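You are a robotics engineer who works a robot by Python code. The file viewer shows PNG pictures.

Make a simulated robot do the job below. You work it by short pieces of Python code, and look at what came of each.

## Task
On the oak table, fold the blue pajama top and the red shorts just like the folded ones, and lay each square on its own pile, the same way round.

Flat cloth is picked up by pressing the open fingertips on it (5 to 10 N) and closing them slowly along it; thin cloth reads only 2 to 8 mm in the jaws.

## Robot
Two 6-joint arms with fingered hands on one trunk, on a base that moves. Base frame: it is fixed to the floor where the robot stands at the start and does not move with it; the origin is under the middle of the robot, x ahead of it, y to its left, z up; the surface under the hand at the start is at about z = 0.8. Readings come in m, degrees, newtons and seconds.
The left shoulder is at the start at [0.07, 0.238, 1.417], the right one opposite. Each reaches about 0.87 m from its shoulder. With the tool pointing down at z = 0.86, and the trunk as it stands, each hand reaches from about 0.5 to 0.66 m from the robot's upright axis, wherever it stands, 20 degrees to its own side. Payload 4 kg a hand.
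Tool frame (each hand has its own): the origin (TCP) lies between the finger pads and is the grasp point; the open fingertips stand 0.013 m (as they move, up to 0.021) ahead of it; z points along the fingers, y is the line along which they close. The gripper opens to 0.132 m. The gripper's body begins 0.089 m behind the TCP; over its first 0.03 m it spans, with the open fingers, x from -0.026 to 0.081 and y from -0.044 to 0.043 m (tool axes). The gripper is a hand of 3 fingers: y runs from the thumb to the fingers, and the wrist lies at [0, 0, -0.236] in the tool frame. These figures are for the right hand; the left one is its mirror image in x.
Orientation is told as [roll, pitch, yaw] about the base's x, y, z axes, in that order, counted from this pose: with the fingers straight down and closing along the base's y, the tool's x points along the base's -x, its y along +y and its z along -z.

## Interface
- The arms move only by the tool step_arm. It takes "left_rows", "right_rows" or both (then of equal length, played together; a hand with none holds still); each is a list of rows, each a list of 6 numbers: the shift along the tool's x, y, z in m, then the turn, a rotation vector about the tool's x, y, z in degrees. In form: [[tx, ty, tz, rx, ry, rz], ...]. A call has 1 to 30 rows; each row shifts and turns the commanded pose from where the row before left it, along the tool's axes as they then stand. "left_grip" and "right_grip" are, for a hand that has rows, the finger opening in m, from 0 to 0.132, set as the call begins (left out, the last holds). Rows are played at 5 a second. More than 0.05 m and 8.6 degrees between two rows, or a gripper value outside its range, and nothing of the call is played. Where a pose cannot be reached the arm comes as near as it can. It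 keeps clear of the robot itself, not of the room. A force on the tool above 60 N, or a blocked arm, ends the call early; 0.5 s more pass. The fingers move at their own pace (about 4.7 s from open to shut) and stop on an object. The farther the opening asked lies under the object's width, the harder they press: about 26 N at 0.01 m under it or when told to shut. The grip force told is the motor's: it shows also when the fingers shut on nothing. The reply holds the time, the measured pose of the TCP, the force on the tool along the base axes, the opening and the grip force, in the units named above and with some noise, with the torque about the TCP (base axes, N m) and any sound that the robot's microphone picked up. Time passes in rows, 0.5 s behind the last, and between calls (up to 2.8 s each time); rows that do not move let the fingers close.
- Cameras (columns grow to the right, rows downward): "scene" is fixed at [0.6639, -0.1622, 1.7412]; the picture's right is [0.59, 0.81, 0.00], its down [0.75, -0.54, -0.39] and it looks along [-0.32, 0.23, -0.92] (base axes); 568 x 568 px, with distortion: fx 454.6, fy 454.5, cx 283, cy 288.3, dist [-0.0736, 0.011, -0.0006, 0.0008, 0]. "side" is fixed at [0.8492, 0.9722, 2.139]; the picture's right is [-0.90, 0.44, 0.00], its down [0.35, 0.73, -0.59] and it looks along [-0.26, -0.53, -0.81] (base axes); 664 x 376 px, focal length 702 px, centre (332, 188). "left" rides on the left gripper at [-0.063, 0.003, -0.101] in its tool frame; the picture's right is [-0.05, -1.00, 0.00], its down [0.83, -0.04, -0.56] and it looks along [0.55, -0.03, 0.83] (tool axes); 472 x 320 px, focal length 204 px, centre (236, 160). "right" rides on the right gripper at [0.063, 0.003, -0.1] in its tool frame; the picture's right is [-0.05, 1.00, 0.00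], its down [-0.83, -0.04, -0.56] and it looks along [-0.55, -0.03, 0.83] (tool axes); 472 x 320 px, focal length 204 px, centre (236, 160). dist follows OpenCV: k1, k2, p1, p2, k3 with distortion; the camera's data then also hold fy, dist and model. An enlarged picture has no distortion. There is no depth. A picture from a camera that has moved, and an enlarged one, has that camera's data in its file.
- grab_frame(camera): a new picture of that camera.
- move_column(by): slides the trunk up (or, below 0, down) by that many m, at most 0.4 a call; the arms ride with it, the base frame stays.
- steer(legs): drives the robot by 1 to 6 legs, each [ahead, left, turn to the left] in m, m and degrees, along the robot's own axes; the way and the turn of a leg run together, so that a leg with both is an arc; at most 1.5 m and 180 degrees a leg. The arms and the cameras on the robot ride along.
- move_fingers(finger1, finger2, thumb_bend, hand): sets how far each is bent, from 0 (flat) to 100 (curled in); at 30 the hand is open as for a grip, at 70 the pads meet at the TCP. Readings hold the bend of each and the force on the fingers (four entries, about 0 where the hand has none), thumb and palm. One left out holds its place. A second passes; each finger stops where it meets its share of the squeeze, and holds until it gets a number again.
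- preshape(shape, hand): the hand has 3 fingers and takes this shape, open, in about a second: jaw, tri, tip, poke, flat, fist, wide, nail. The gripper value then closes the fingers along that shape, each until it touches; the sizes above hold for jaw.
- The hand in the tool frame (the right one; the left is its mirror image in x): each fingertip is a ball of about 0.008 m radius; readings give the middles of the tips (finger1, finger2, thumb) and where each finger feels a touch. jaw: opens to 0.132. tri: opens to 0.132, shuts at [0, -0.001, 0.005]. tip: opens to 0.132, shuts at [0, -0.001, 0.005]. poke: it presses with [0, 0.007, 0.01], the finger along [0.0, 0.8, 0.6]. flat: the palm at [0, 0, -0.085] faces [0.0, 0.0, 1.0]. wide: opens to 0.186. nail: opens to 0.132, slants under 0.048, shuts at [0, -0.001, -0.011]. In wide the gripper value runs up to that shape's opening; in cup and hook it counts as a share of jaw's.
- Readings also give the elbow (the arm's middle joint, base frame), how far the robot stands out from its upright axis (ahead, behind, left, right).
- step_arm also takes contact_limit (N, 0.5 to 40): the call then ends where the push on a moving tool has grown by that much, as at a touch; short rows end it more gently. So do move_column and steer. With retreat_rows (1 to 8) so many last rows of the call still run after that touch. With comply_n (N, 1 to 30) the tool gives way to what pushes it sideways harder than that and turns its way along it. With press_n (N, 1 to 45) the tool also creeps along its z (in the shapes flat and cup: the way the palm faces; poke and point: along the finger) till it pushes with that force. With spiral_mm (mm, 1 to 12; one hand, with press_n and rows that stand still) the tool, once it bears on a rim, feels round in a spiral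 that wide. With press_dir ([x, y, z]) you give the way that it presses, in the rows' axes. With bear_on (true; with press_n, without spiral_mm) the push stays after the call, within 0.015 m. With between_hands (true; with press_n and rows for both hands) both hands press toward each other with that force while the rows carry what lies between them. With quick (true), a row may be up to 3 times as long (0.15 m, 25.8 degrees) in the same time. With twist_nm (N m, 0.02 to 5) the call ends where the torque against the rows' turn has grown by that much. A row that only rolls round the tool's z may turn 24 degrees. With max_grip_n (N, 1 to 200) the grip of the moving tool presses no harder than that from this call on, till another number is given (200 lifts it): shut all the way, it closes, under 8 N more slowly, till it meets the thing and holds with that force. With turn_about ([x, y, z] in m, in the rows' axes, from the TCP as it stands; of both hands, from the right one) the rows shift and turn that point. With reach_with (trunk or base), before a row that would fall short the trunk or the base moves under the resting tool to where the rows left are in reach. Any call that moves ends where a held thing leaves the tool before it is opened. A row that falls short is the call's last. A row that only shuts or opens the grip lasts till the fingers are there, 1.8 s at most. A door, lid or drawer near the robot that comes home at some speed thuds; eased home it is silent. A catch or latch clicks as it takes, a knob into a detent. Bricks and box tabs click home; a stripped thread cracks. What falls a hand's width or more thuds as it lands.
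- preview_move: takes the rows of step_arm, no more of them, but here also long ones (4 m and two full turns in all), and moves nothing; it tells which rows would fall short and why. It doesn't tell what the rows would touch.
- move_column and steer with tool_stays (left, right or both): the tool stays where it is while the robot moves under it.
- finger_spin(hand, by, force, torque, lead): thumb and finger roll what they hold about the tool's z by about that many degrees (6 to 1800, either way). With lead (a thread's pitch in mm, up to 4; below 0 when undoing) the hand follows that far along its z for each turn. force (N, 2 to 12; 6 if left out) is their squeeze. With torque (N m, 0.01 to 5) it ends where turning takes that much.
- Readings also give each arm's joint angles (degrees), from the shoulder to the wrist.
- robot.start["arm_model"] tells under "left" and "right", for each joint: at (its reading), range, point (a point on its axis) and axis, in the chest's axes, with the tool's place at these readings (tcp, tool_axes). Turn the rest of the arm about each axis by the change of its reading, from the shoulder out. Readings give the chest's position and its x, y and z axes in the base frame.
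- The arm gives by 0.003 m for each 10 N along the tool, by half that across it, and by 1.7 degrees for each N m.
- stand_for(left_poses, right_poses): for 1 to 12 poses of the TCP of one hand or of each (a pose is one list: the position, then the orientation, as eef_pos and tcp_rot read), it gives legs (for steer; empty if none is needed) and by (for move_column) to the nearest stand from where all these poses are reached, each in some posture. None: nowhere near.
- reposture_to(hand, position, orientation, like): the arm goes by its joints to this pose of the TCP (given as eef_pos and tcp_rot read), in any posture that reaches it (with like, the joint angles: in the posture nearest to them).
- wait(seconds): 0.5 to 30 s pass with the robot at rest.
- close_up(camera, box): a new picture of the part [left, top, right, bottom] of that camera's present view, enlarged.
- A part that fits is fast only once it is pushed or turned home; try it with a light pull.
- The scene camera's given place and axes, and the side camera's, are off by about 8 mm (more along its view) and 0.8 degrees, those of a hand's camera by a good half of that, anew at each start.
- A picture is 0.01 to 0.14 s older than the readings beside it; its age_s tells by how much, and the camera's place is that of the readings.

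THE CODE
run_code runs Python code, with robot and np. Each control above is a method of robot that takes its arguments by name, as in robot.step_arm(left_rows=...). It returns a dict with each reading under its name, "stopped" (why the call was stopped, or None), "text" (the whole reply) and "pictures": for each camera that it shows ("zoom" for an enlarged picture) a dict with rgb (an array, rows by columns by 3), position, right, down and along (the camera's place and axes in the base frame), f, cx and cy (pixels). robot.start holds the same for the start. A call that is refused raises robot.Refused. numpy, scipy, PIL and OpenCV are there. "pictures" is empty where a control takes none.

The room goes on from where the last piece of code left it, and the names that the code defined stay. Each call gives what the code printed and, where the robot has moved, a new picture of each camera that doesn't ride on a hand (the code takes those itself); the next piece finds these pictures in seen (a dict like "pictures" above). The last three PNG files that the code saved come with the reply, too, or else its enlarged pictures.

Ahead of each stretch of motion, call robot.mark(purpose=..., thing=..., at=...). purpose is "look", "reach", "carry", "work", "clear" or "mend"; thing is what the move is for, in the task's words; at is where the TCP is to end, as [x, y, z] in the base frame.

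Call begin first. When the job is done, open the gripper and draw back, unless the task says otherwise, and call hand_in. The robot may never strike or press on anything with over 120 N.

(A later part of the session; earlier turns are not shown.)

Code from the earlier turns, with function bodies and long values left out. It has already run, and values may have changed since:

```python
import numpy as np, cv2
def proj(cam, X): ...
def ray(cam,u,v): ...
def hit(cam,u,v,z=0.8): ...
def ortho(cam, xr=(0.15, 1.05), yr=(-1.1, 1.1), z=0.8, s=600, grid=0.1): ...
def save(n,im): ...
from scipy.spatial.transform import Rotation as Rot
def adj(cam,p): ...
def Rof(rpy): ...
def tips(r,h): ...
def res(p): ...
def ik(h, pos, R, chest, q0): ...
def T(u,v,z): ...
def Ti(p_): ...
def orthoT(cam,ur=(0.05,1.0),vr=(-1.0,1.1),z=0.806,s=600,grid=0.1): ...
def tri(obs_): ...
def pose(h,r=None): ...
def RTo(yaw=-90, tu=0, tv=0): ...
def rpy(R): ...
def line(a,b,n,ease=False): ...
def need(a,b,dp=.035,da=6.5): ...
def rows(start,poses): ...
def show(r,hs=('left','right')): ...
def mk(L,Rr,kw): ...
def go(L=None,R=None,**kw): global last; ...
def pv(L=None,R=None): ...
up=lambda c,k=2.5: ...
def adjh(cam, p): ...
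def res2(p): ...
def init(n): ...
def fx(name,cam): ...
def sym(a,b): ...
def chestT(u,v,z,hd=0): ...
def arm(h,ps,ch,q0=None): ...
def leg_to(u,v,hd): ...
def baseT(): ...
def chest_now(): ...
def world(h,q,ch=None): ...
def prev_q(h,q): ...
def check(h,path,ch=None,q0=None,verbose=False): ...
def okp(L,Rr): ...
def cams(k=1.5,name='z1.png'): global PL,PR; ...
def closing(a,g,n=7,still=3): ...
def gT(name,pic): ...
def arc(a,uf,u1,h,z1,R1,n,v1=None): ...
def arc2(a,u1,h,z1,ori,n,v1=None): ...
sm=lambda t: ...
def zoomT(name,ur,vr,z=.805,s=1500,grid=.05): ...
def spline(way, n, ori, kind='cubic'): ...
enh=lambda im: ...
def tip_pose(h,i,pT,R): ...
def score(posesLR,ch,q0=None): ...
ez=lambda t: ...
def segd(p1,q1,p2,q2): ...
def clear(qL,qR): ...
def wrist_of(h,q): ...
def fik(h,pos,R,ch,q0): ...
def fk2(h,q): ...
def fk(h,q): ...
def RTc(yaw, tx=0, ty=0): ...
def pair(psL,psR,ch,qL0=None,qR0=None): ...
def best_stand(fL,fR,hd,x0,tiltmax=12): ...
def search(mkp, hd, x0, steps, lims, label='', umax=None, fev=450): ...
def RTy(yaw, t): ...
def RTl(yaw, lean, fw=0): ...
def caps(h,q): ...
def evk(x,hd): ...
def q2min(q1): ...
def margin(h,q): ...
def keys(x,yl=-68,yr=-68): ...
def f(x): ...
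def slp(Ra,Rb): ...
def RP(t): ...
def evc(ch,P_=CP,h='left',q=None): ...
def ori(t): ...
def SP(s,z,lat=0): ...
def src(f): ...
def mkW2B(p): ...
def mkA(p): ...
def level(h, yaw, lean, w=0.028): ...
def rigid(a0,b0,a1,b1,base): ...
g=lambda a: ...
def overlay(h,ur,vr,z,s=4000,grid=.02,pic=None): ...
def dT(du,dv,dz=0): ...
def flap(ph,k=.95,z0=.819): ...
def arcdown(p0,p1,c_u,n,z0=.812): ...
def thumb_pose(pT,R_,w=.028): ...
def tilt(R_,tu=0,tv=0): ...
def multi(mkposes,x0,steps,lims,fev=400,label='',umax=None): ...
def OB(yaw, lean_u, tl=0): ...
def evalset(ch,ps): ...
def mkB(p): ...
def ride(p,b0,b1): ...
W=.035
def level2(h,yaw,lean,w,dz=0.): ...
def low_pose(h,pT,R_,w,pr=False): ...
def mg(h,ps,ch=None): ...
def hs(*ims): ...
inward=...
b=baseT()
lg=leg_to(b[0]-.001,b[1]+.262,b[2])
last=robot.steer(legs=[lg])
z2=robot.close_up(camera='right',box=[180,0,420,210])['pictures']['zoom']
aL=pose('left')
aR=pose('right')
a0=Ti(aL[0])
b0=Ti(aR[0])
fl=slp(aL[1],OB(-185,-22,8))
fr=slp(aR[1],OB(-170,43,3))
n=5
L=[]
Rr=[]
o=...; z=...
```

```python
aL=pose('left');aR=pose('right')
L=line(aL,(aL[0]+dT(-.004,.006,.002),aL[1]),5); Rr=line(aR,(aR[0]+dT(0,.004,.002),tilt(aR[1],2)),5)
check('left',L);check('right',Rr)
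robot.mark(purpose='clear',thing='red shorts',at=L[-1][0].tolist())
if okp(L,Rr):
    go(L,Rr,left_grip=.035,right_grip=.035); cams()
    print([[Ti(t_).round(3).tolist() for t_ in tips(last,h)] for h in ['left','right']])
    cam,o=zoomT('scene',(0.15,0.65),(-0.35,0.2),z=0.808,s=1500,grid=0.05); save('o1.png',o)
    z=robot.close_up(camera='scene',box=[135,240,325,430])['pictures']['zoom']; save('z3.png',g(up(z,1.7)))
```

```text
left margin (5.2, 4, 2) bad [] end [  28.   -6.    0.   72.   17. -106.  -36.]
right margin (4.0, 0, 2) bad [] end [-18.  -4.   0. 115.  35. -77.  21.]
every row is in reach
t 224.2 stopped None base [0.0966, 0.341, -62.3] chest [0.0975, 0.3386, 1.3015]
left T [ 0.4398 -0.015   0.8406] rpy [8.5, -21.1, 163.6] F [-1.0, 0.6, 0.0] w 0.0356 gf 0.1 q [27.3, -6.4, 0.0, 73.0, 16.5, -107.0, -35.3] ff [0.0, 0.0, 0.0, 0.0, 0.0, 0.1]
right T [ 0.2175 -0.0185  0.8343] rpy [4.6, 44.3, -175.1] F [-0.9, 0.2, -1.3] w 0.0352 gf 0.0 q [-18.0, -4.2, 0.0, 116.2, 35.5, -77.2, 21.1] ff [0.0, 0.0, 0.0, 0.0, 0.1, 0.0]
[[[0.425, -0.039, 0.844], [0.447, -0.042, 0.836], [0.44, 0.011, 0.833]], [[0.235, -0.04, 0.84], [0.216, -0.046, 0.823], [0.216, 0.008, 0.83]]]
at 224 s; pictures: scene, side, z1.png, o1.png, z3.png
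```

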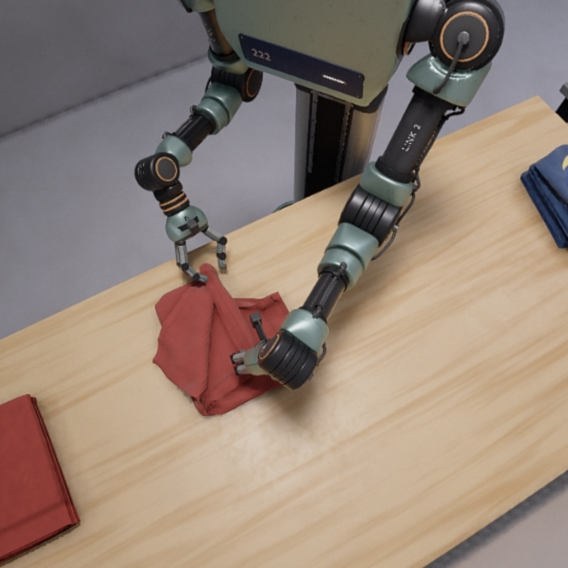

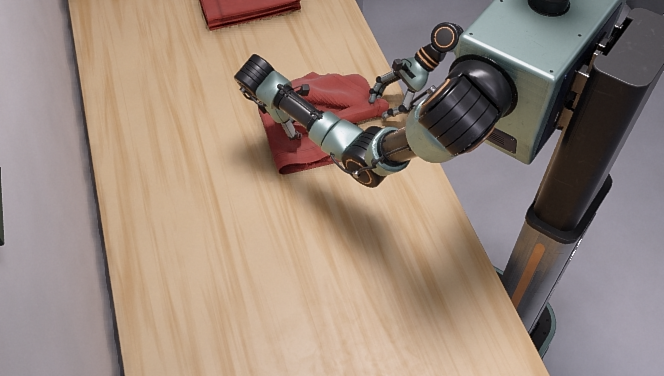

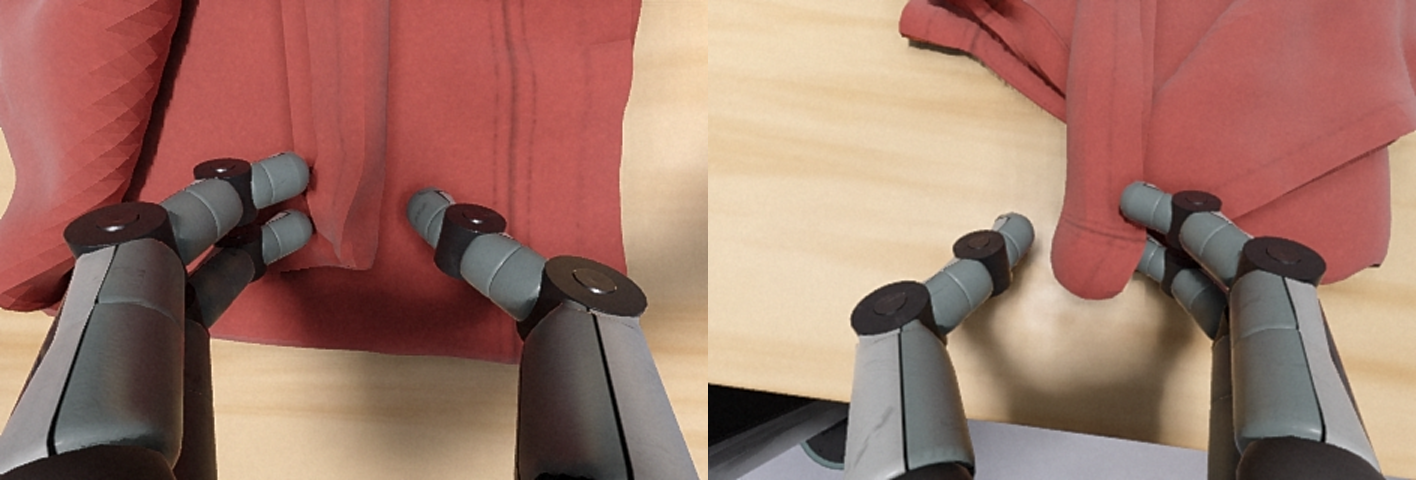

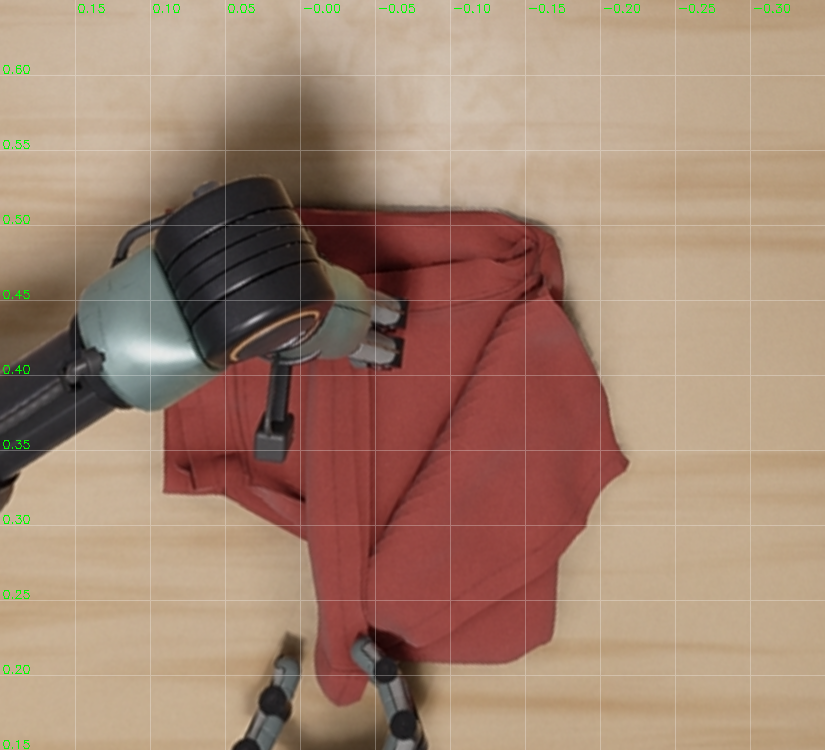

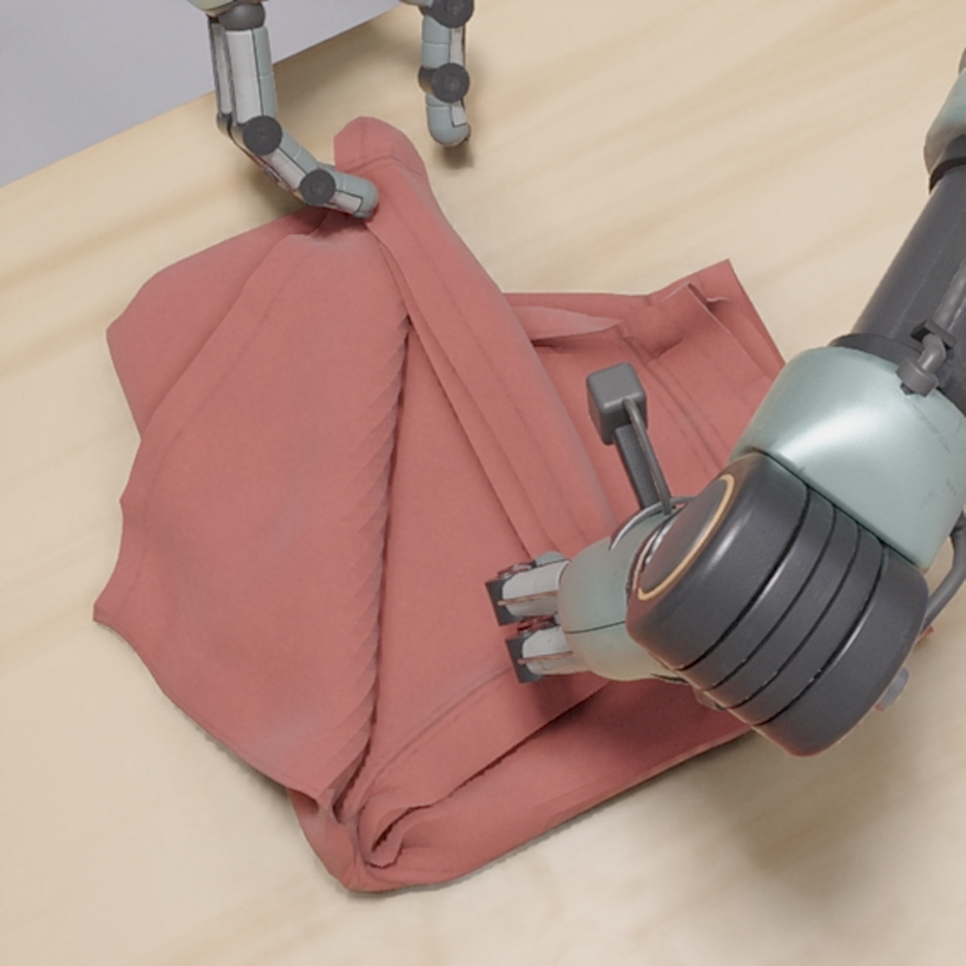

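```python
def mgq(h,ps,ch=None):
    q,e=fik(h,*ps,ch or chest_now(),last[h+'_joint angles']); m=margin(h,q); return (round(float(m.min()-e*1000),1),int(m.argmin()+1))
for yw in [-185,-170,-160]:
  for ln in [-10,-16,-22]:
    out=[]
    for tl in [0,3,6]:
        O=OB(yw,ln,tl); out.append([mgq('left',low_pose('left',p,O,W)) for p in [(0.445,-0.04,0.827),(0.445,0.02,0.828)]])
    print('L',yw,ln,out)
for ln in [45,50,55]:
    print('R',ln,[[mgq('right',low_pose('right',p,OB(yw,ln,tl),W)) for p in [(0.216,-0.02,0.828),(0.216,0.015,0.832)]] for yw,tl in [(-168,3),(-160,3),(-160,-3)]])
```

```text
L -185 -10 [[(-2.5, 2), (-1.6, 2)], [(-2.5, 2), (-1.2, 2)], [(-2.4, 2), (-0.4, 2)]]
L -185 -16 [[(1.3, 2), (0.6, 6)], [(1.4, 2), (2.4, 6)], [(1.6, 2), (3.3, 2)]]
L -185 -22 [[(4.9, 2), (-0.6, 6)], [(4.9, 2), (1.1, 6)], [(5.1, 2), (2.9, 6)]]
L -170 -10 [[(-3.4, 2), (-2.7, 2)], [(-3.4, 2), (-1.9, 2)], [(-3.2, 2), (-1.0, 2)]]
L -170 -16 [[(0.3, 2), (1.8, 2)], [(0.5, 2), (2.3, 2)], [(0.7, 2), (3.3, 2)]]
L -170 -22 [[(3.9, 2), (2.5, 6)], [(4.2, 2), (4.4, 6)], [(4.5, 2), (6.8, 6)]]
L -160 -10 [[(-4.3, 2), (-3.4, 2)], [(-4.3, 2), (-2.6, 2)], [(-4.1, 2), (-1.6, 2)]]
L -160 -16 [[(-0.5, 2), (1.0, 2)], [(-0.3, 2), (1.9, 2)], [(-0.1, 2), (3.0, 2)]]
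L -160 -22 [[(3.0, 2), (5.1, 6)], [(3.3, 2), (5.9, 2)], [(3.6, 2), (7.1, 2)]]
R 45 [[(1.4, 2), (-6.4, 2)], [(4.9, 2), (-2.0, 2)], [(7.8, 2), (1.8, 2)]]
R 50 [[(5.7, 2), (-1.2, 2)], [(8.9, 2), (2.9, 2)], [(11.4, 2), (6.1, 2)]]
R 55 [[(9.2, 2), (3.4, 2)], [(12.3, 2), (7.1, 2)], [(14.3, 2), (9.6, 2)]]
at 224 s; pictures: none, as the robot has not moved
```

```python
def tip_path(h,pts,oris,w=W,i=None):
    s=1 if h=='right' else -1
    tp=np.array([[.012*s,w/2+.008,.005],[-.012*s,w/2+.008,.005],[0,-w/2-.009,.004]])
    return [(T(*p)-O@tp[i],O) for p,O in zip(pts,oris)]
aL=pose('left');aR=pose('right')
fl=slp(aL[1],OB(-172,-24,3)); fr=slp(aR[1],OB(-160,52,0))
pl=[(0.445,-0.046,0.829),(0.444,-0.038,0.825),(0.444,-0.026,0.828),(0.444,-0.012,0.832),(0.444,0.002,0.832),(0.444,0.015,0.829),(0.444,0.027,0.828),(0.447,0.034,0.845),(0.452,0.032,0.868)]
pr=[(0.216,-0.043,0.824),(0.216,-0.036,0.827),(0.216,-0.028,0.838),(0.216,-0.013,0.846),(0.216,0.002,0.843),(0.215,0.014,0.834),(0.214,0.025,0.828),(0.208,0.03,0.845),(0.195,0.025,0.87)]
n=len(pl)
L=tip_path('left',pl,[fl((k+1)/3) if k<7 else tilt(fl(1),-3*(k-6),-4*(k-6)) for k in range(n)],i=1); Rr=tip_path('right',pr,[fr((k+1)/4) for k in range(n)],i=1)
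check('left',L);check('right',Rr)
robot.mark(purpose='work',thing='red shorts',at=L[-1][0].tolist())
if okp(L,Rr):
    go(L,Rr); cams()
    cam,o=zoomT('scene',(0.15,0.65),(-0.35,0.2),z=0.808,s=1500,grid=0.05); save('o1.png',o)
    z=robot.close_up(camera='scene',box=[135,240,325,430])['pictures']['zoom']; save('z3.png',g(up(z,1.7)))
```

```text
left margin (3.6, 6, 6) bad [] end [  16.    6.    0.   92.   41. -111.  -18.]
right margin (5.0, 6, 2) bad [] end [-25.   0.   0. 126.  50. -84.  18.]
every row is in reach
t 226.5 stopped None base [0.0966, 0.341, -62.3] chest [0.0974, 0.3389, 1.3015]
left T [0.4406 0.0581 0.8739] rpy [11.6, -30.7, 174.8] F [-1.0, 0.7, -0.3] w 0.0356 gf 0.1 q [15.1, 6.1, 0.0, 93.5, 40.9, -111.1, -17.3] ff [0.0, 0.0, 0.0, 0.0, 0.0, 0.0]
right T [0.1898 0.0509 0.8823] rpy [0.1, 52.0, -168.1] F [-1.1, 0.5, -1.6] w 0.0352 gf 0.1 q [-25.6, 0.5, 0.0, 126.3, 49.9, -84.0, 18.3] ff [0.0, 0.0, 0.0, 0.0, 0.1, 0.1]
at 226 s; pictures: scene, side, z1.png, o1.png, z3.png
```

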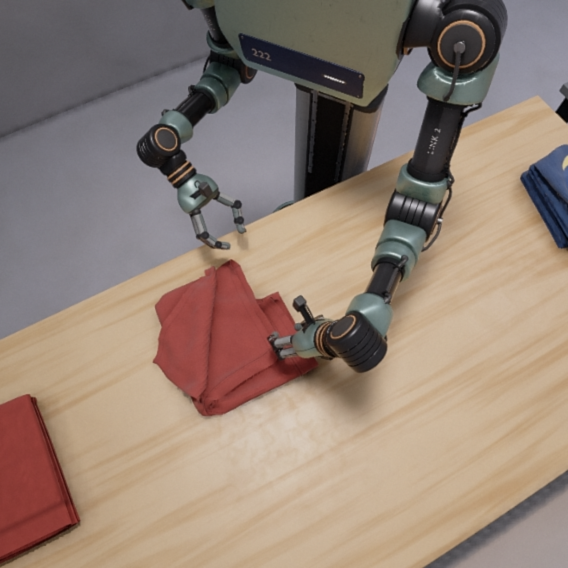

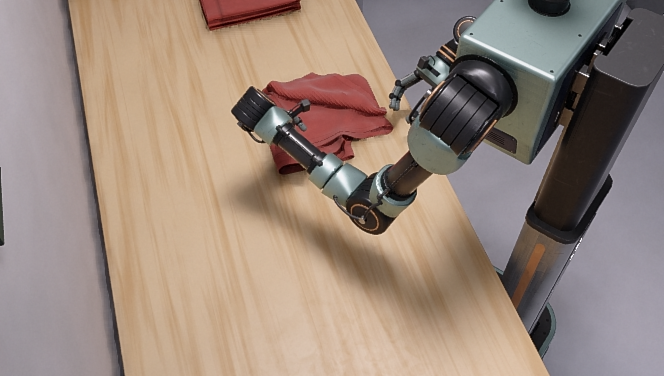

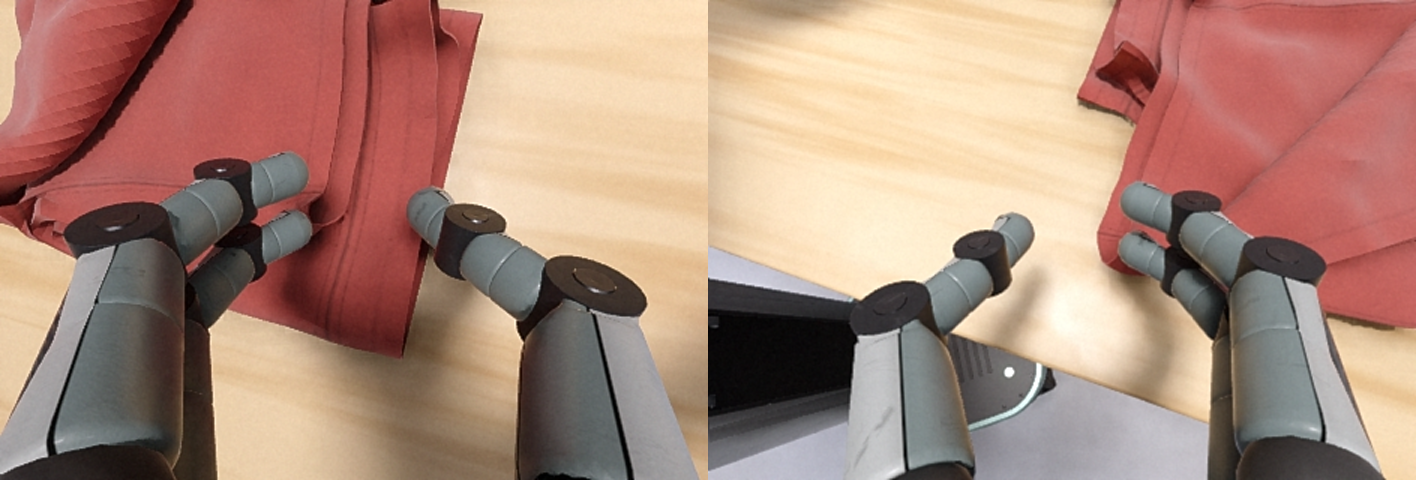

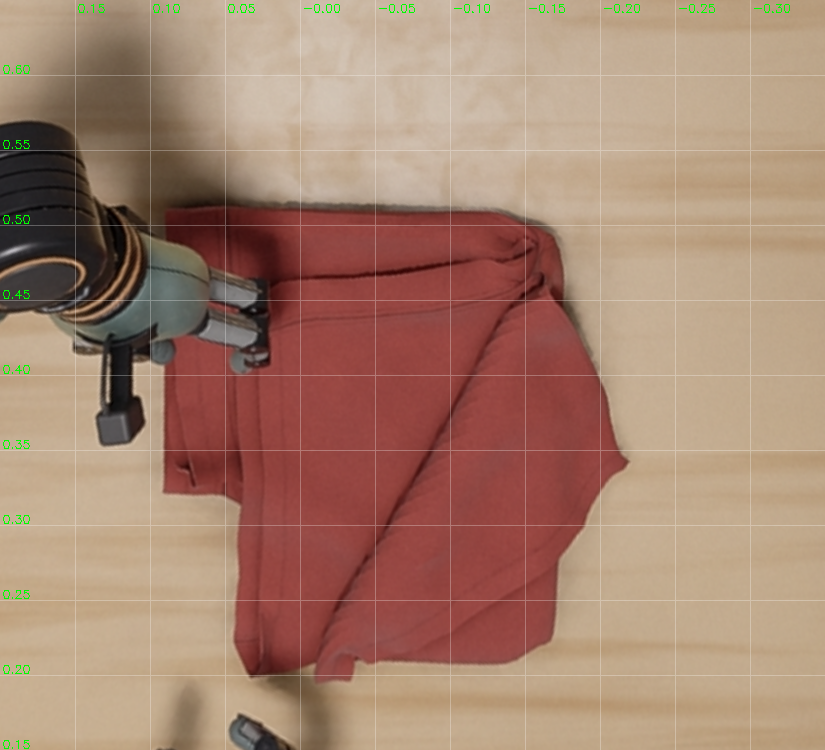

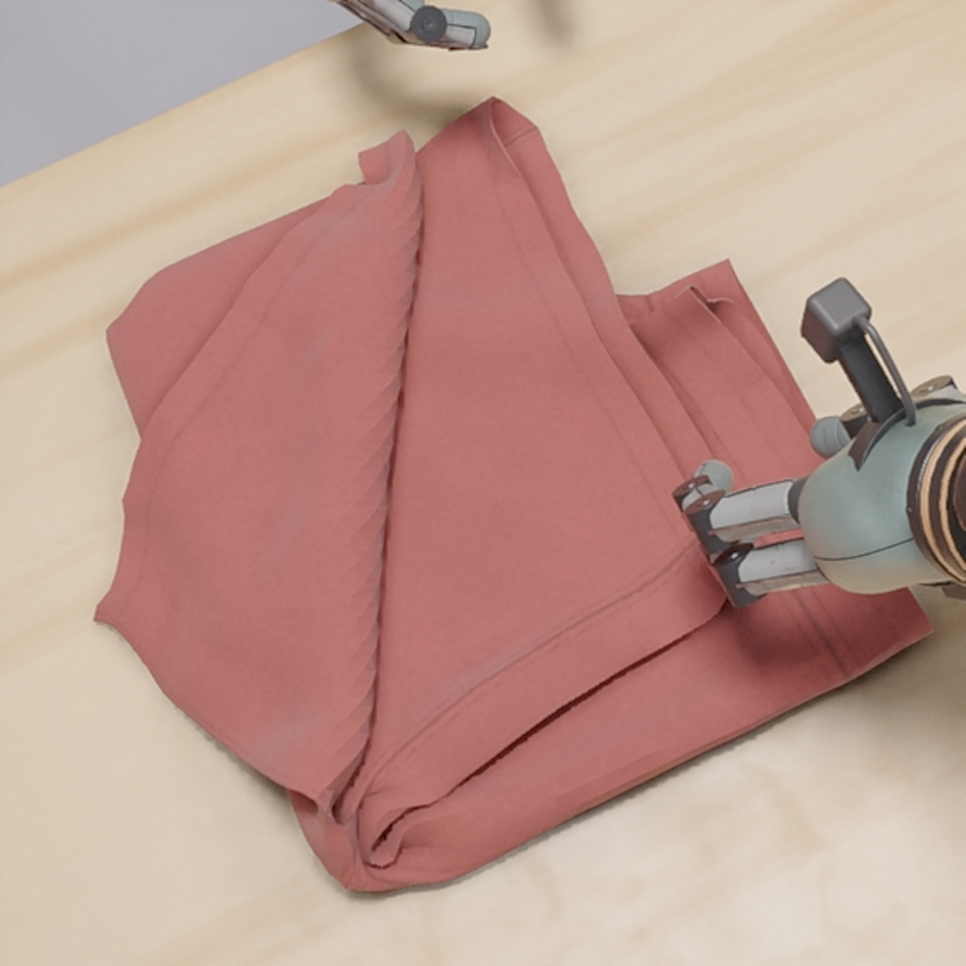

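```python
camS,oS=zoomT('scene',(0.18,0.54),(-0.26,0.12),z=0.82,s=2400,grid=0.02)
camD,oD=zoomT('side',(0.18,0.54),(-0.26,0.12),z=0.82,s=2400,grid=0.02)
save('o1.png',hs(g(oS),g(oD)))
def mgf(h,ps,ch,q0):
    q,e=fik(h,*ps,ch,q0); m=margin(h,q); return (round(float(m.min()-e*1000),1),int(m.argmin()+1))
for st in [(0.01,0.31,-72),(0.02,0.32,-70),(0.02,0.34,-72),(0.03,0.33,-68)]:
    ch=chestT(st[0],st[1],1.3015,st[2]); q0=[30,0,0,70,0,-100,-80]
    print(st,[mgf('left',ps,ch,q0) for ps in [(T(.365,-.2,.812),RTo(-250)),(T(.365,-.2,.90),RTo(-250,0,-10)),(T(.41,-.12,.92),RTo(-210,-5,-22)),(T(.465,-.033,.835),RTo(-175,0,-12)),(T(.475,.04,.835),RTo(-175,0,-8))]])
```

```text
(0.01, 0.31, -72) [(7.4, 2), (5.6, 2), (15.5, 6), (21.1, 6), (23.2, 6)]
(0.02, 0.32, -70) [(5.2, 2), (2.2, 2), (14.4, 6), (19.0, 6), (18.2, 6)]
(0.02, 0.34, -72) [(6.0, 4), (5.1, 2), (15.5, 6), (19.8, 6), (18.7, 6)]
(0.03, 0.33, -68) [(3.5, 2), (-0.7, 2), (9.3, 2), (17.9, 6), (14.8, 6)]
at 226 s; pictures: o1.png
```

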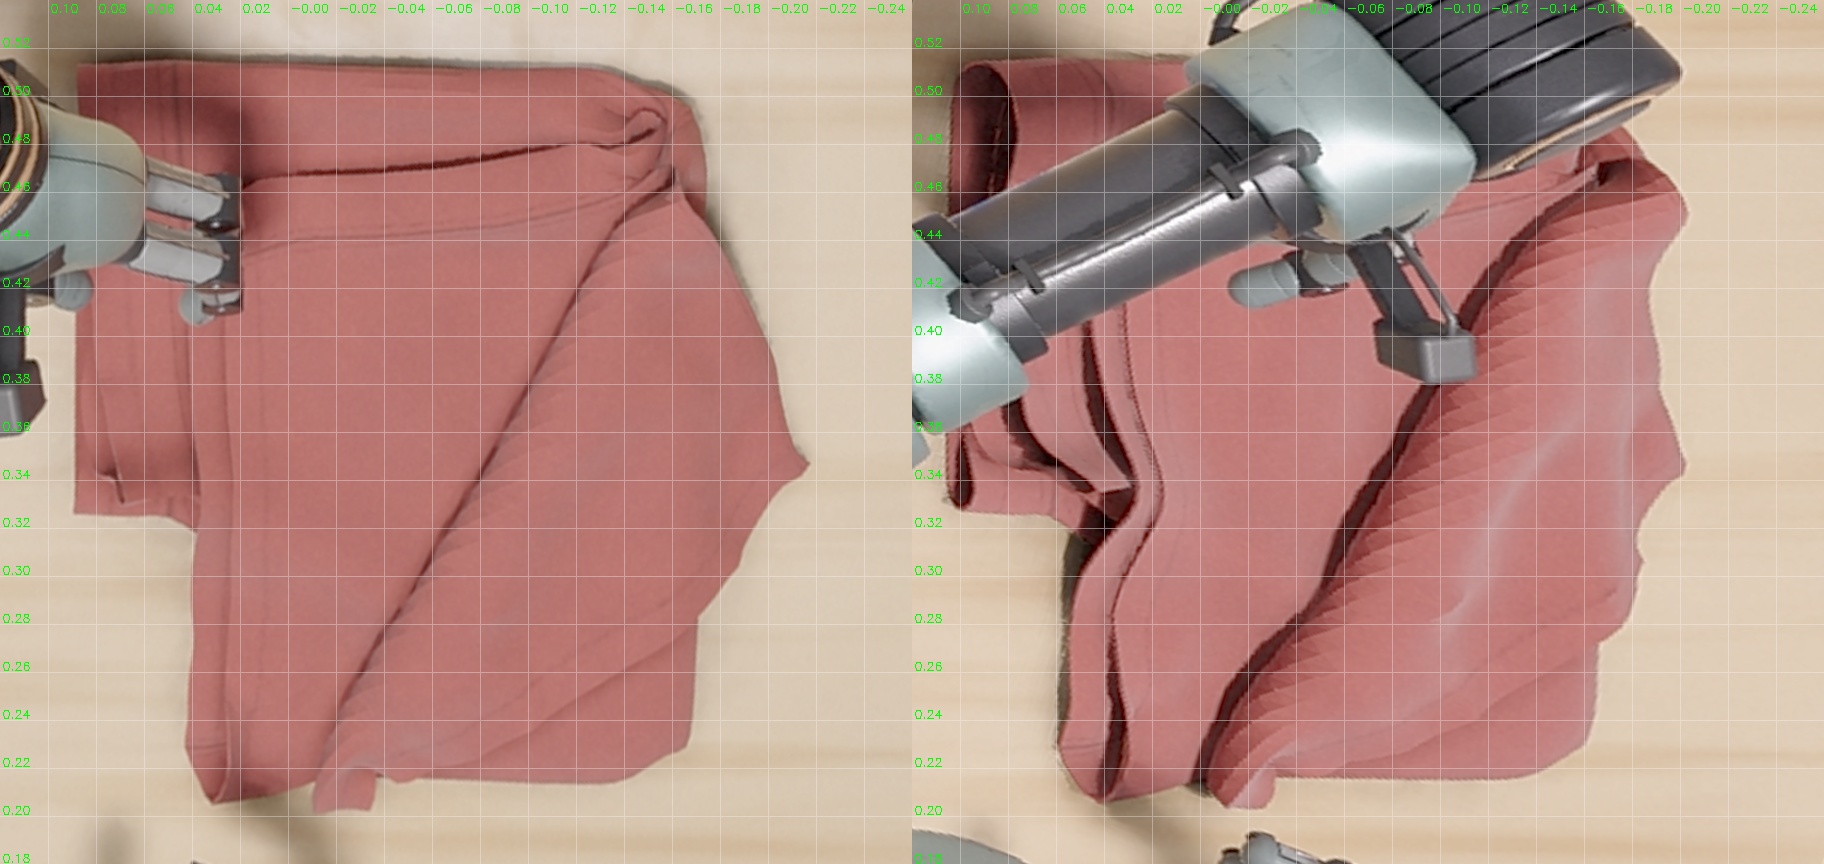

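```python
M1=(0.005,0.31,-73)
def rel_pose(ps,b_from,b_to):
    # pose that, riding from base b_from to base b_to, ends at ps
    Rz=Rot.from_euler('z',b_from[2]-b_to[2],degrees=True).as_matrix()
    return (T(*ride(Ti(ps[0]),b_to,b_from)),Rz@ps[1])
tgt=(T(.367,-.195,.895),RTo(-250,-3,-5)); pre=rel_pose(tgt,baseT(),M1); print(Ti(pre[0]).round(3))
aL=pose('left'); L=spline([Ti(aL[0]),(Ti(aL[0])+Ti(pre[0]))/2+[0,0,.012],Ti(pre[0])],9,slp(aL[1],pre[1]))
check('left',L)
robot.mark(purpose='mend',thing='red shorts',at=tgt[0].tolist())
if okp(L,None):
    go(L,None,left_grip=.028)
    last=robot.steer(legs=[leg_to(*M1)]); show(last); print(baseT(),last['stopped']); cams()
    save('o1.png',g(overlay('left',(.27,.47),(-.28,-.10),.805)))
```

```text
[ 0.553 -0.01   0.895]
left margin (0.0, 2, 6) bad [(3, 0.002, 0.7)] end [  32.   -3.    0.   78.    2. -106.  -85.]
left hand would fall short: row 4 (row 4: joint 5 at its end (1 is at the shoulder); short by 0.015 m and 7.0 degrees; another posture of the arm reaches the last pose; with reach_with the robot looks for a place from which the rows are in reach)
at 226 s; pictures: scene, side
```

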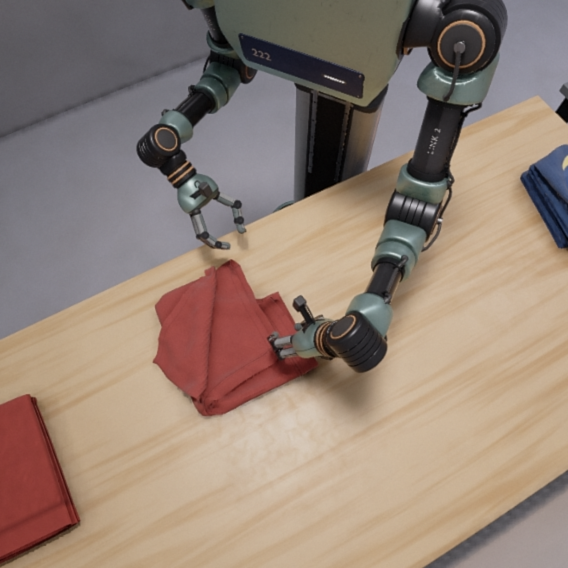

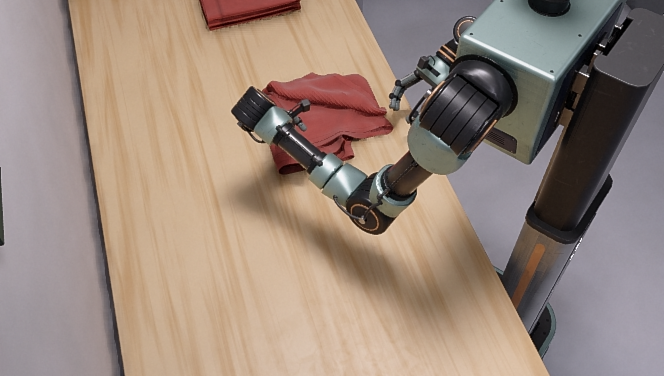

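```python
def jpath(h,goal,n,q0g=None,lift=0.,ease=True):
    ch=chest_now(); q0=np.array(last[h+'_joint angles'],float)
    qs,_=fik(h,*pose(h),ch,q0); qg,e=fik(h,*goal,ch,q0g if q0g is not None else qs)
    o=[]
    for i in range(1,n+1):
        t=i/n; s_=.6*t+.4*t*t*(3-2*t) if ease else t
        p,R_=world(h,qs+(qg-qs)*s_,ch); o.append((p+[0,0,lift*np.sin(np.pi*s_)],R_))
    o[-1]=goal
    return o
L=jpath('left',pre,11); print([Ti(p[0]).round(3).tolist() for p in L])
check('left',L)
if okp(L,None):
    go(L,None,left_grip=.028)
    last=robot.steer(legs=[leg_to(*M1)]); show(last); print(baseT(),last['stopped']); cams()
    save('o1.png',g(overlay('left',(.27,.47),(-.28,-.10),.805)))
```

```text
[[0.448, 0.053, 0.873], [0.458, 0.046, 0.872], [0.468, 0.039, 0.871], [0.48, 0.031, 0.871], [0.492, 0.024, 0.873], [0.505, 0.016, 0.875], [0.517, 0.009, 0.878], [0.528, 0.003, 0.882], [0.538, -0.002, 0.887], [0.546, -0.006, 0.891], [0.553, -0.01, 0.895]]
left margin (4.4, 0, 6) bad [] end [  32.   -3.    0.   78.    2. -106.  -85.]
every row is in reach
t 229.3 stopped None base [0.0966, 0.341, -62.3] chest [0.0976, 0.3388, 1.3015]
left T [ 0.5531 -0.0096  0.8943] rpy [4.6, 3.7, 120.8] F [-0.7, 0.5, 0.2] w 0.0275 gf 0.1 q [32.0, -2.8, 0.0, 78.8, 2.0, -106.8, -85.0] ff [0.0, 0.1, 0.1, 0.1, 0.1, 0.0]
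right T [0.1893 0.0508 0.8825] rpy [0.2, 52.0, -168.1] F [-0.8, 0.3, -1.4] w 0.0352 gf 0.1 q [-25.7, 0.7, 0.0, 126.3, 50.1, -83.9, 18.3] ff [0.1, 0.1, 0.0, 0.0, 0.0, 0.1]
t 231.2 stopped None base [0.0438, 0.3069, -81.0] chest [0.048, 0.3039, 1.3015]
left T [ 0.3662 -0.1951  0.8943] rpy [4.6, 3.6, 102.0] F [-0.7, 1.0, -0.2] w 0.0275 gf 0.0 q [32.1, -2.9, 0.0, 78.7, 2.0, -106.7, -84.9] ff [0.0, 0.0, 0.0, 0.0, 0.0, 0.0]
right T [ 0.0416 -0.0202  0.8823] rpy [0.2, 52.0, 173.0] F [-0.8, 0.6, -1.6] w 0.0352 gf 0.0 q [-25.7, 0.7, 0.0, 126.3, 50.1, -83.9, 18.3] ff [0.0, 0.0, 0.0, 0.0, 0.1, 0.1]
(np.float64(-0.0002), np.float64(0.31), -72.85) None
at 231 s; pictures: scene, side, z1.png, o1.png
```

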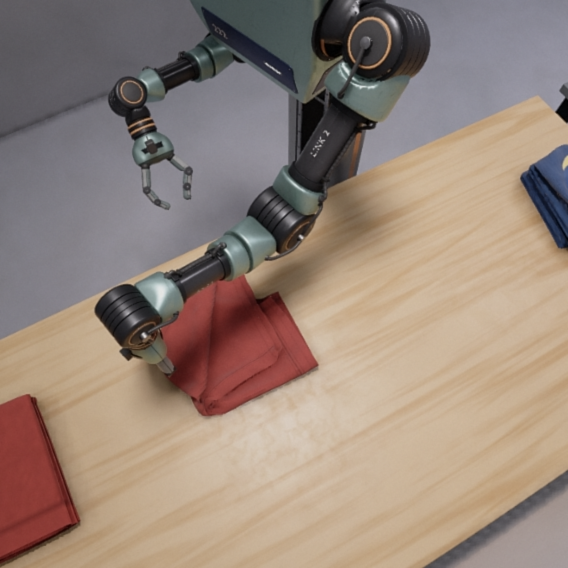

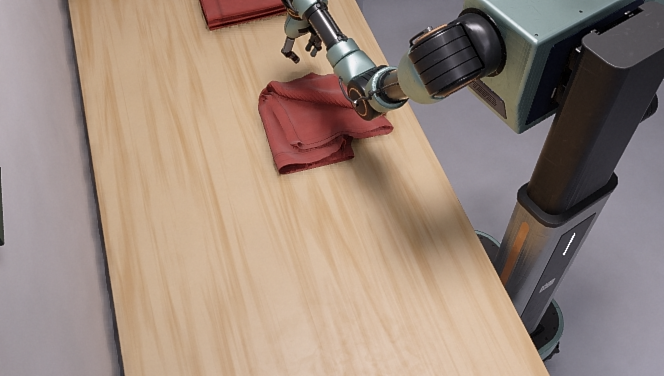

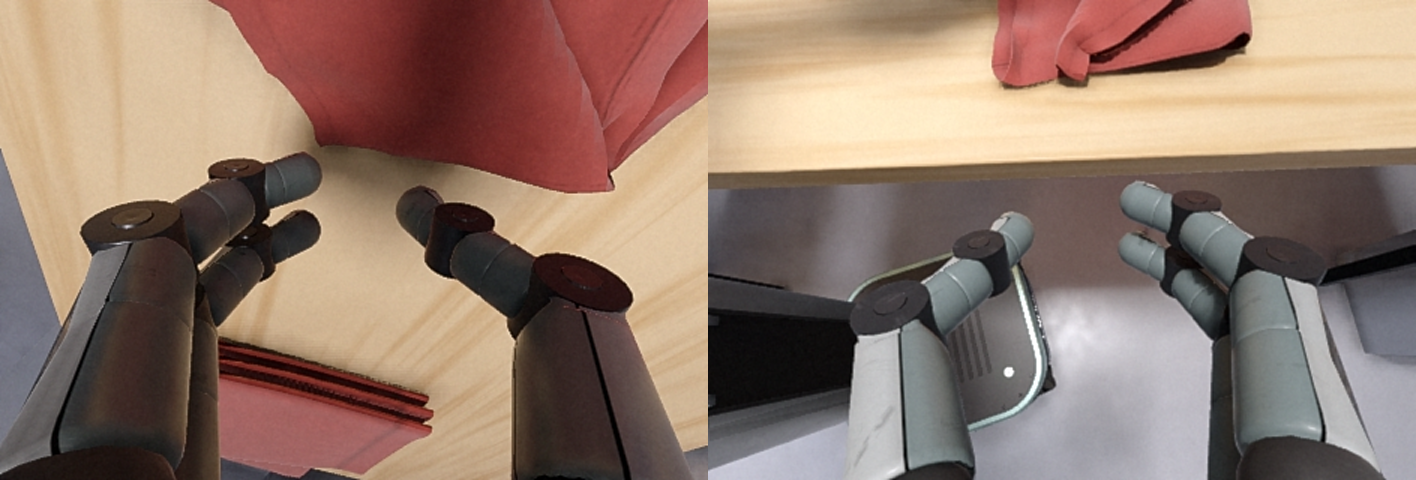

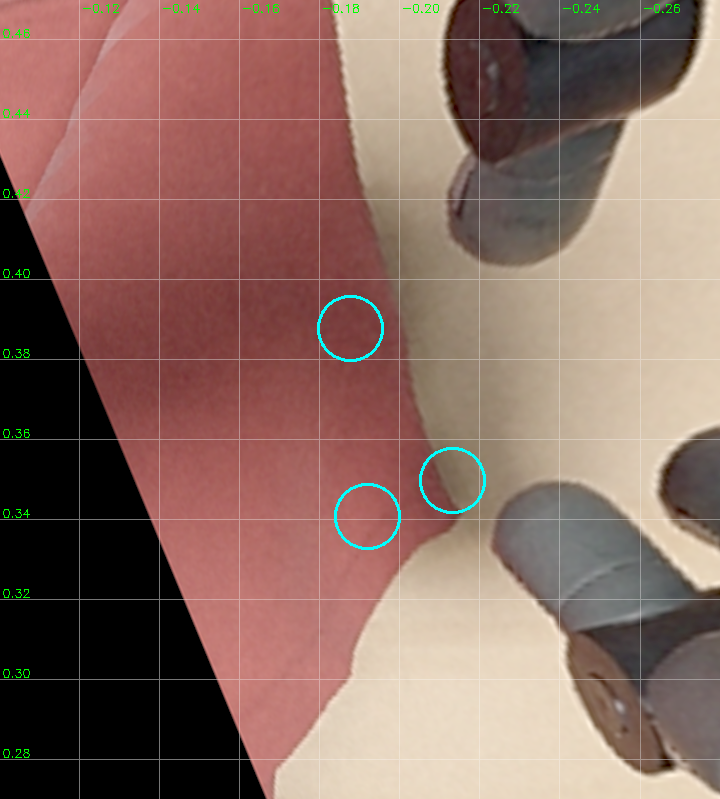

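```python
aL=pose('left'); O=level2('left',-250,0,.028)
g1=(T(0.362,-0.1955,0.821),O)
L=line(aL,g1,6,True); check('left',L)
robot.mark(purpose='mend',thing='red shorts',at=g1[0].tolist())
if okp(L,None):
    go(L,None)
    aL=pose('left'); go([aL]*4,None,press_n=7)
    print([Ti(t_).round(3).tolist() for t_ in tips(last,'left')])
    if 3<last['left_force'][2]<12:
        aL=pose('left'); go(closing(aL,(inward(aL,.003),aL[1]),6,2),None,press_n=7,left_grip=0)
        print([Ti(t_).round(3).tolist() for t_ in tips(last,'left')])
    cams()
    z=robot.close_up(camera='left',box=[160,50,350,220])['pictures']['zoom']; z2=robot.close_up(camera='side',box=[260,40,370,120])['pictures']['zoom']
    save('z2.png',hs(g(up(z,2)),g(up(z2,1.7))))
```

```text
left margin (8.6, 5, 2) bad [] end [ 34.  -4.   0.  62.  -2. -96. -85.]
every row is in reach
t 232.8 stopped None base [0.0437, 0.3068, -81.0] chest [0.0488, 0.304, 1.3015]
left T [ 0.3622 -0.1955  0.8206] rpy [1.5, 0.2, 101.8] F [-0.6, 1.1, -0.1] w 0.0275 gf 0.1 q [32.8, -4.4, 0.0, 64.1, -2.3, -96.5, -84.9] ff [0.0, 0.0, 0.0, 0.0, 0.0, 0.0]
right T [ 0.042  -0.0201  0.8825] rpy [0.2, 52.0, 173.1] F [-0.6, 1.0, -1.7] w 0.0352 gf 0.0 q [-25.7, 0.7, 0.0, 126.3, 50.1, -83.9, 18.3] ff [0.1, 0.0, 0.0, 0.0, 0.0, 0.0]
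t 233.9 stopped None base [0.0437, 0.3068, -81.0] chest [0.0482, 0.3054, 1.3017]
left T [ 0.3625 -0.1956  0.8148] rpy [1.3, 0.4, 101.9] F [-0.4, 1.8, 6.8] w 0.0288 gf 0.0 q [33.0, -4.4, 0.0, 62.7, -2.4, -95.2, -84.8] ff [0.1, 0.0, 0.0, 0.1, 0.0, 0.0]
right T [ 0.0416 -0.0195  0.8826] rpy [0.3, 52.0, 173.1] F [-0.6, 0.9, -1.7] w 0.0352 gf 0.2 q [-25.6, 0.7, 0.0, 126.2, 50.1, -83.8, 18.3] ff [0.1, 0.0, 0.1, 0.1, 0.0, 0.1]
[[0.337, -0.192, 0.81], [0.346, -0.214, 0.811], [0.384, -0.188, 0.81]]
t 237.6 stopped None base [0.0437, 0.3068, -81.0] chest [0.0478, 0.305, 1.3016]
left T [ 0.3632 -0.1959  0.8144] rpy [1.5, 0.5, 101.8] F [-2.9, 0.6, 7.2] w 0.0 gf 26.1 q [32.9, -4.1, 0.0, 62.8, -2.0, -95.0, -85.0] ff [0.0, 0.0, 0.0, 0.0, 0.0, 0.1]
right T [ 0.0413 -0.0198  0.8826] rpy [0.2, 52.0, 173.1] F [-0.7, 0.7, -2.2] w 0.0352 gf 0.1 q [-25.6, 0.7, 0.0, 126.2, 50.1, -83.9, 18.3] ff [0.1, 0.0, 0.0, 0.0, 0.0, 0.1]
[[0.355, -0.186, 0.81], [0.363, -0.209, 0.81], [0.372, -0.194, 0.81]]
at 238 s; pictures: scene, side, z1.png
```

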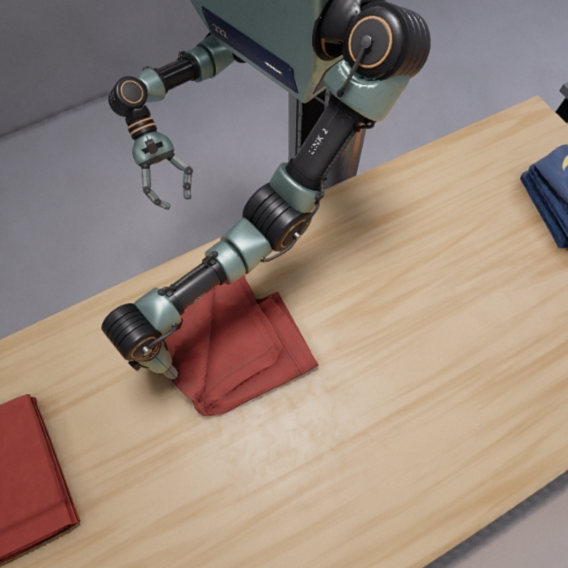

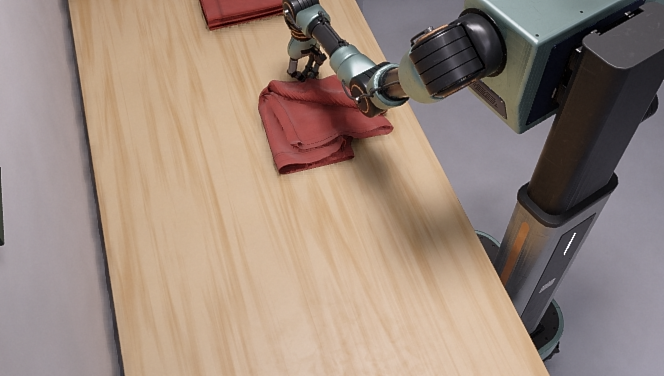

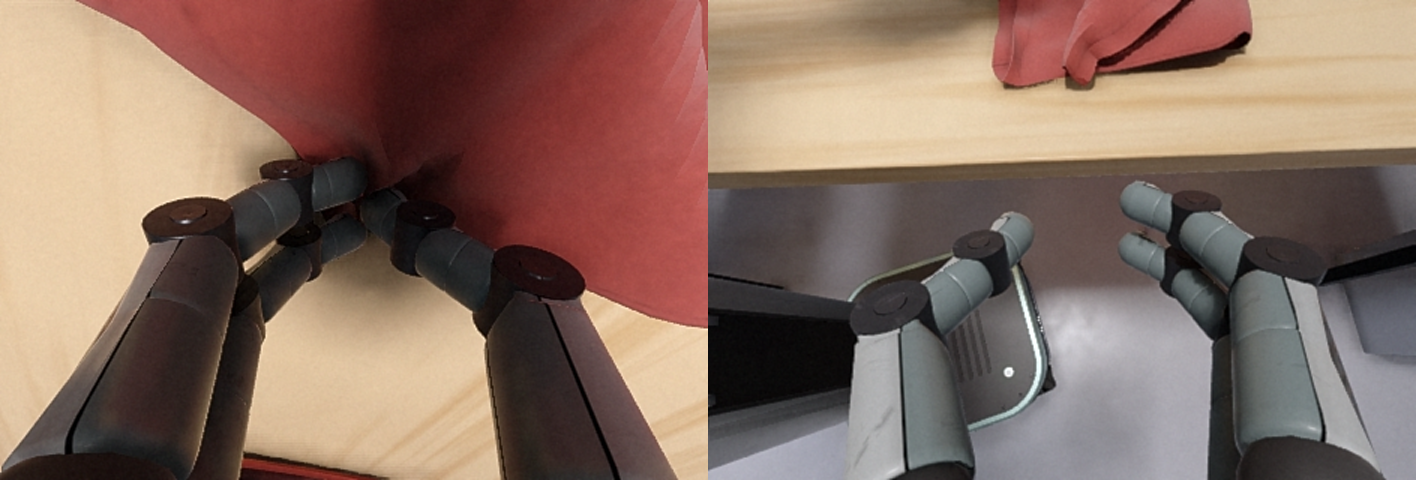

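```python
aL=pose('left'); a0=Ti(aL[0])
way=[a0,(0.366,-0.192,0.86),(0.385,-0.16,0.905),(0.41,-0.115,0.92)]
L=spline(way,9,slp(aL[1],RTo(-212,-5,-25))); check('left',L)
robot.mark(purpose='mend',thing='red shorts',at=L[-1][0].tolist())
if okp(L,None):
    go(L,None); cams()
    z=robot.close_up(camera='scene',box=[135,240,325,430])['pictures']['zoom']; z2=robot.close_up(camera='side',box=[245,30,405,180])['pictures']['zoom']
    save('z4.png',hs(g(up(z,1.3)),g(up(z2,2))))
```

```text
left margin (9.0, 0, 2) bad [] end [  9.  18.   0. 110.  30. -95. -39.]
every row is in reach
t 240.0 stopped None base [0.0437, 0.3068, -81.0] chest [0.0492, 0.3047, 1.3015]
left T [ 0.4118 -0.114   0.917 ] rpy [23.7, 8.7, 141.7] F [-0.6, 0.6, -0.8] w 0.0 gf 26.1 q [8.6, 18.6, 0.0, 111.1, 29.7, -94.6, -38.9] ff [0.0, 0.0, 0.0, 0.0, 0.1, 0.0]
right T [ 0.0423 -0.0203  0.8824] rpy [0.2, 52.0, 173.1] F [-1.0, 0.7, -1.5] w 0.0352 gf 0.1 q [-25.5, 0.7, 0.0, 126.2, 50.1, -83.9, 18.4] ff [0.0, 0.0, 0.0, 0.0, 0.0, 0.0]
at 240 s; pictures: scene, side, z1.png
```

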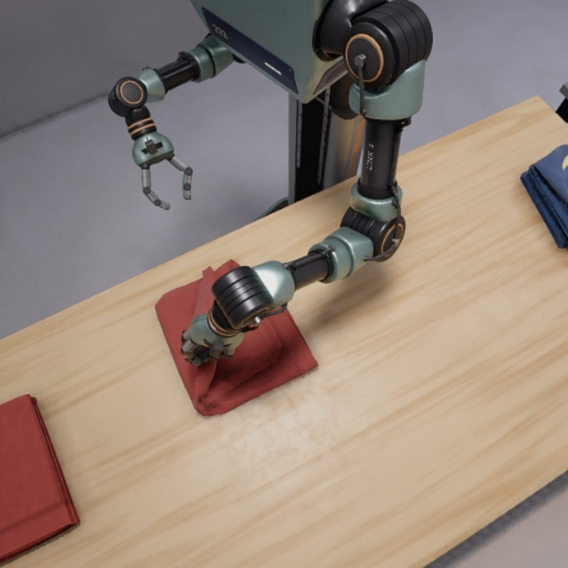

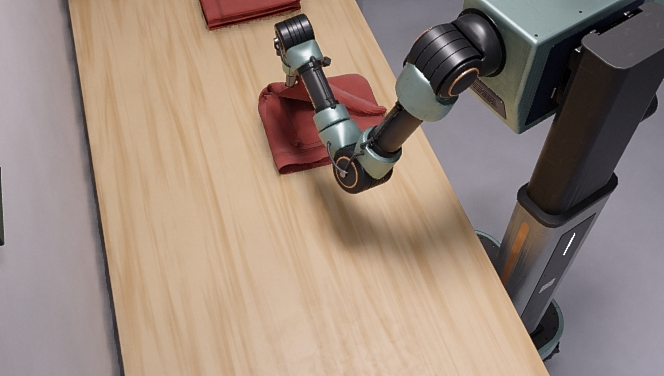

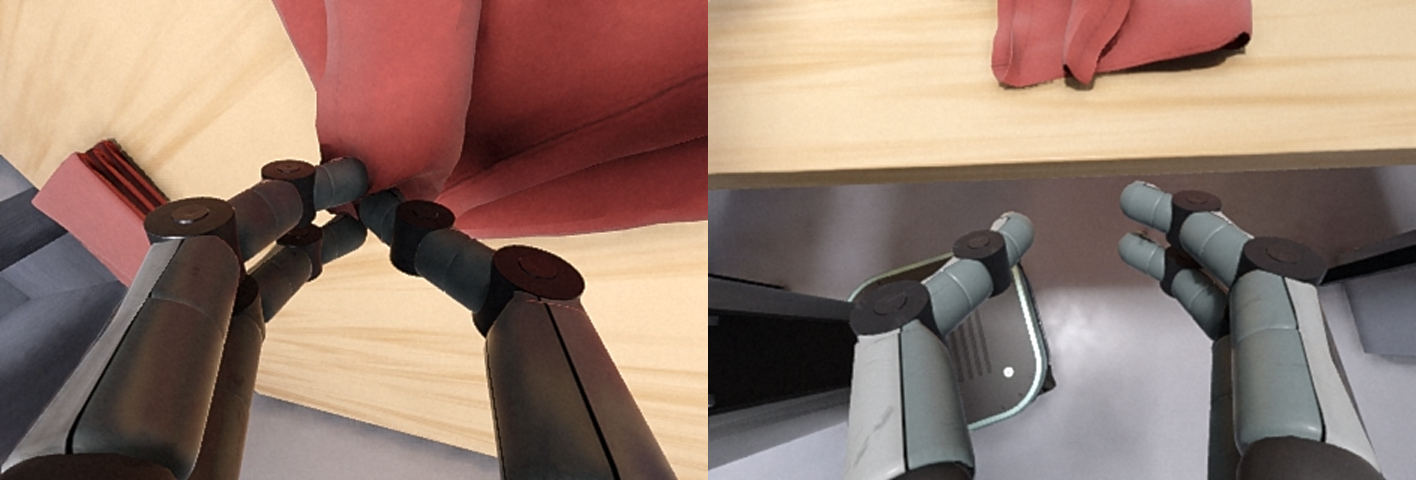

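```python
aL=pose('left'); a0=Ti(aL[0])
way=[a0,(0.44,-0.068,0.905),(0.458,-0.04,0.872),(0.463,-0.03,0.845)]
L=spline(way,8,slp(aL[1],RTo(-180,-8,-35))); check('left',L)
robot.mark(purpose='mend',thing='red shorts',at=L[-1][0].tolist())
if okp(L,None):
    go(L,None); cams()
    cam,o=zoomT('scene',(0.15,0.6),(-0.25,0.15),z=0.815,s=2000,grid=0.05); save('o1.png',g(o))
    z2=robot.close_up(camera='side',box=[245,50,405,180])['pictures']['zoom']; save('z4.png',g(up(z2,1.8)))
```

```text
left margin (24.2, 0, 6) bad [] end [-17.  44.   0. 109.  54. -53.  -8.]
every row is in reach
t 242.7 stopped None base [0.0437, 0.3068, -81.0] chest [0.0497, 0.3054, 1.3015]
left T [ 0.4621 -0.0305  0.8452] rpy [35.2, -7.8, 169.6] F [-0.3, 0.3, -0.2] w 0.0 gf 25.9 q [-17.8, 44.9, 0.0, 110.2, 54.0, -52.6, -6.9] ff [0.0, 0.0, 0.1, 0.0, 0.0, 0.0]
right T [ 0.0427 -0.0197  0.8825] rpy [0.2, 52.0, 173.1] F [-0.5, 0.8, -1.9] w 0.0352 gf 0.1 q [-25.5, 0.7, 0.0, 126.2, 50.1, -83.9, 18.4] ff [0.0, 0.1, 0.1, 0.1, 0.0, 0.1]
at 243 s; pictures: scene, side, z1.png, o1.png, z4.png
```

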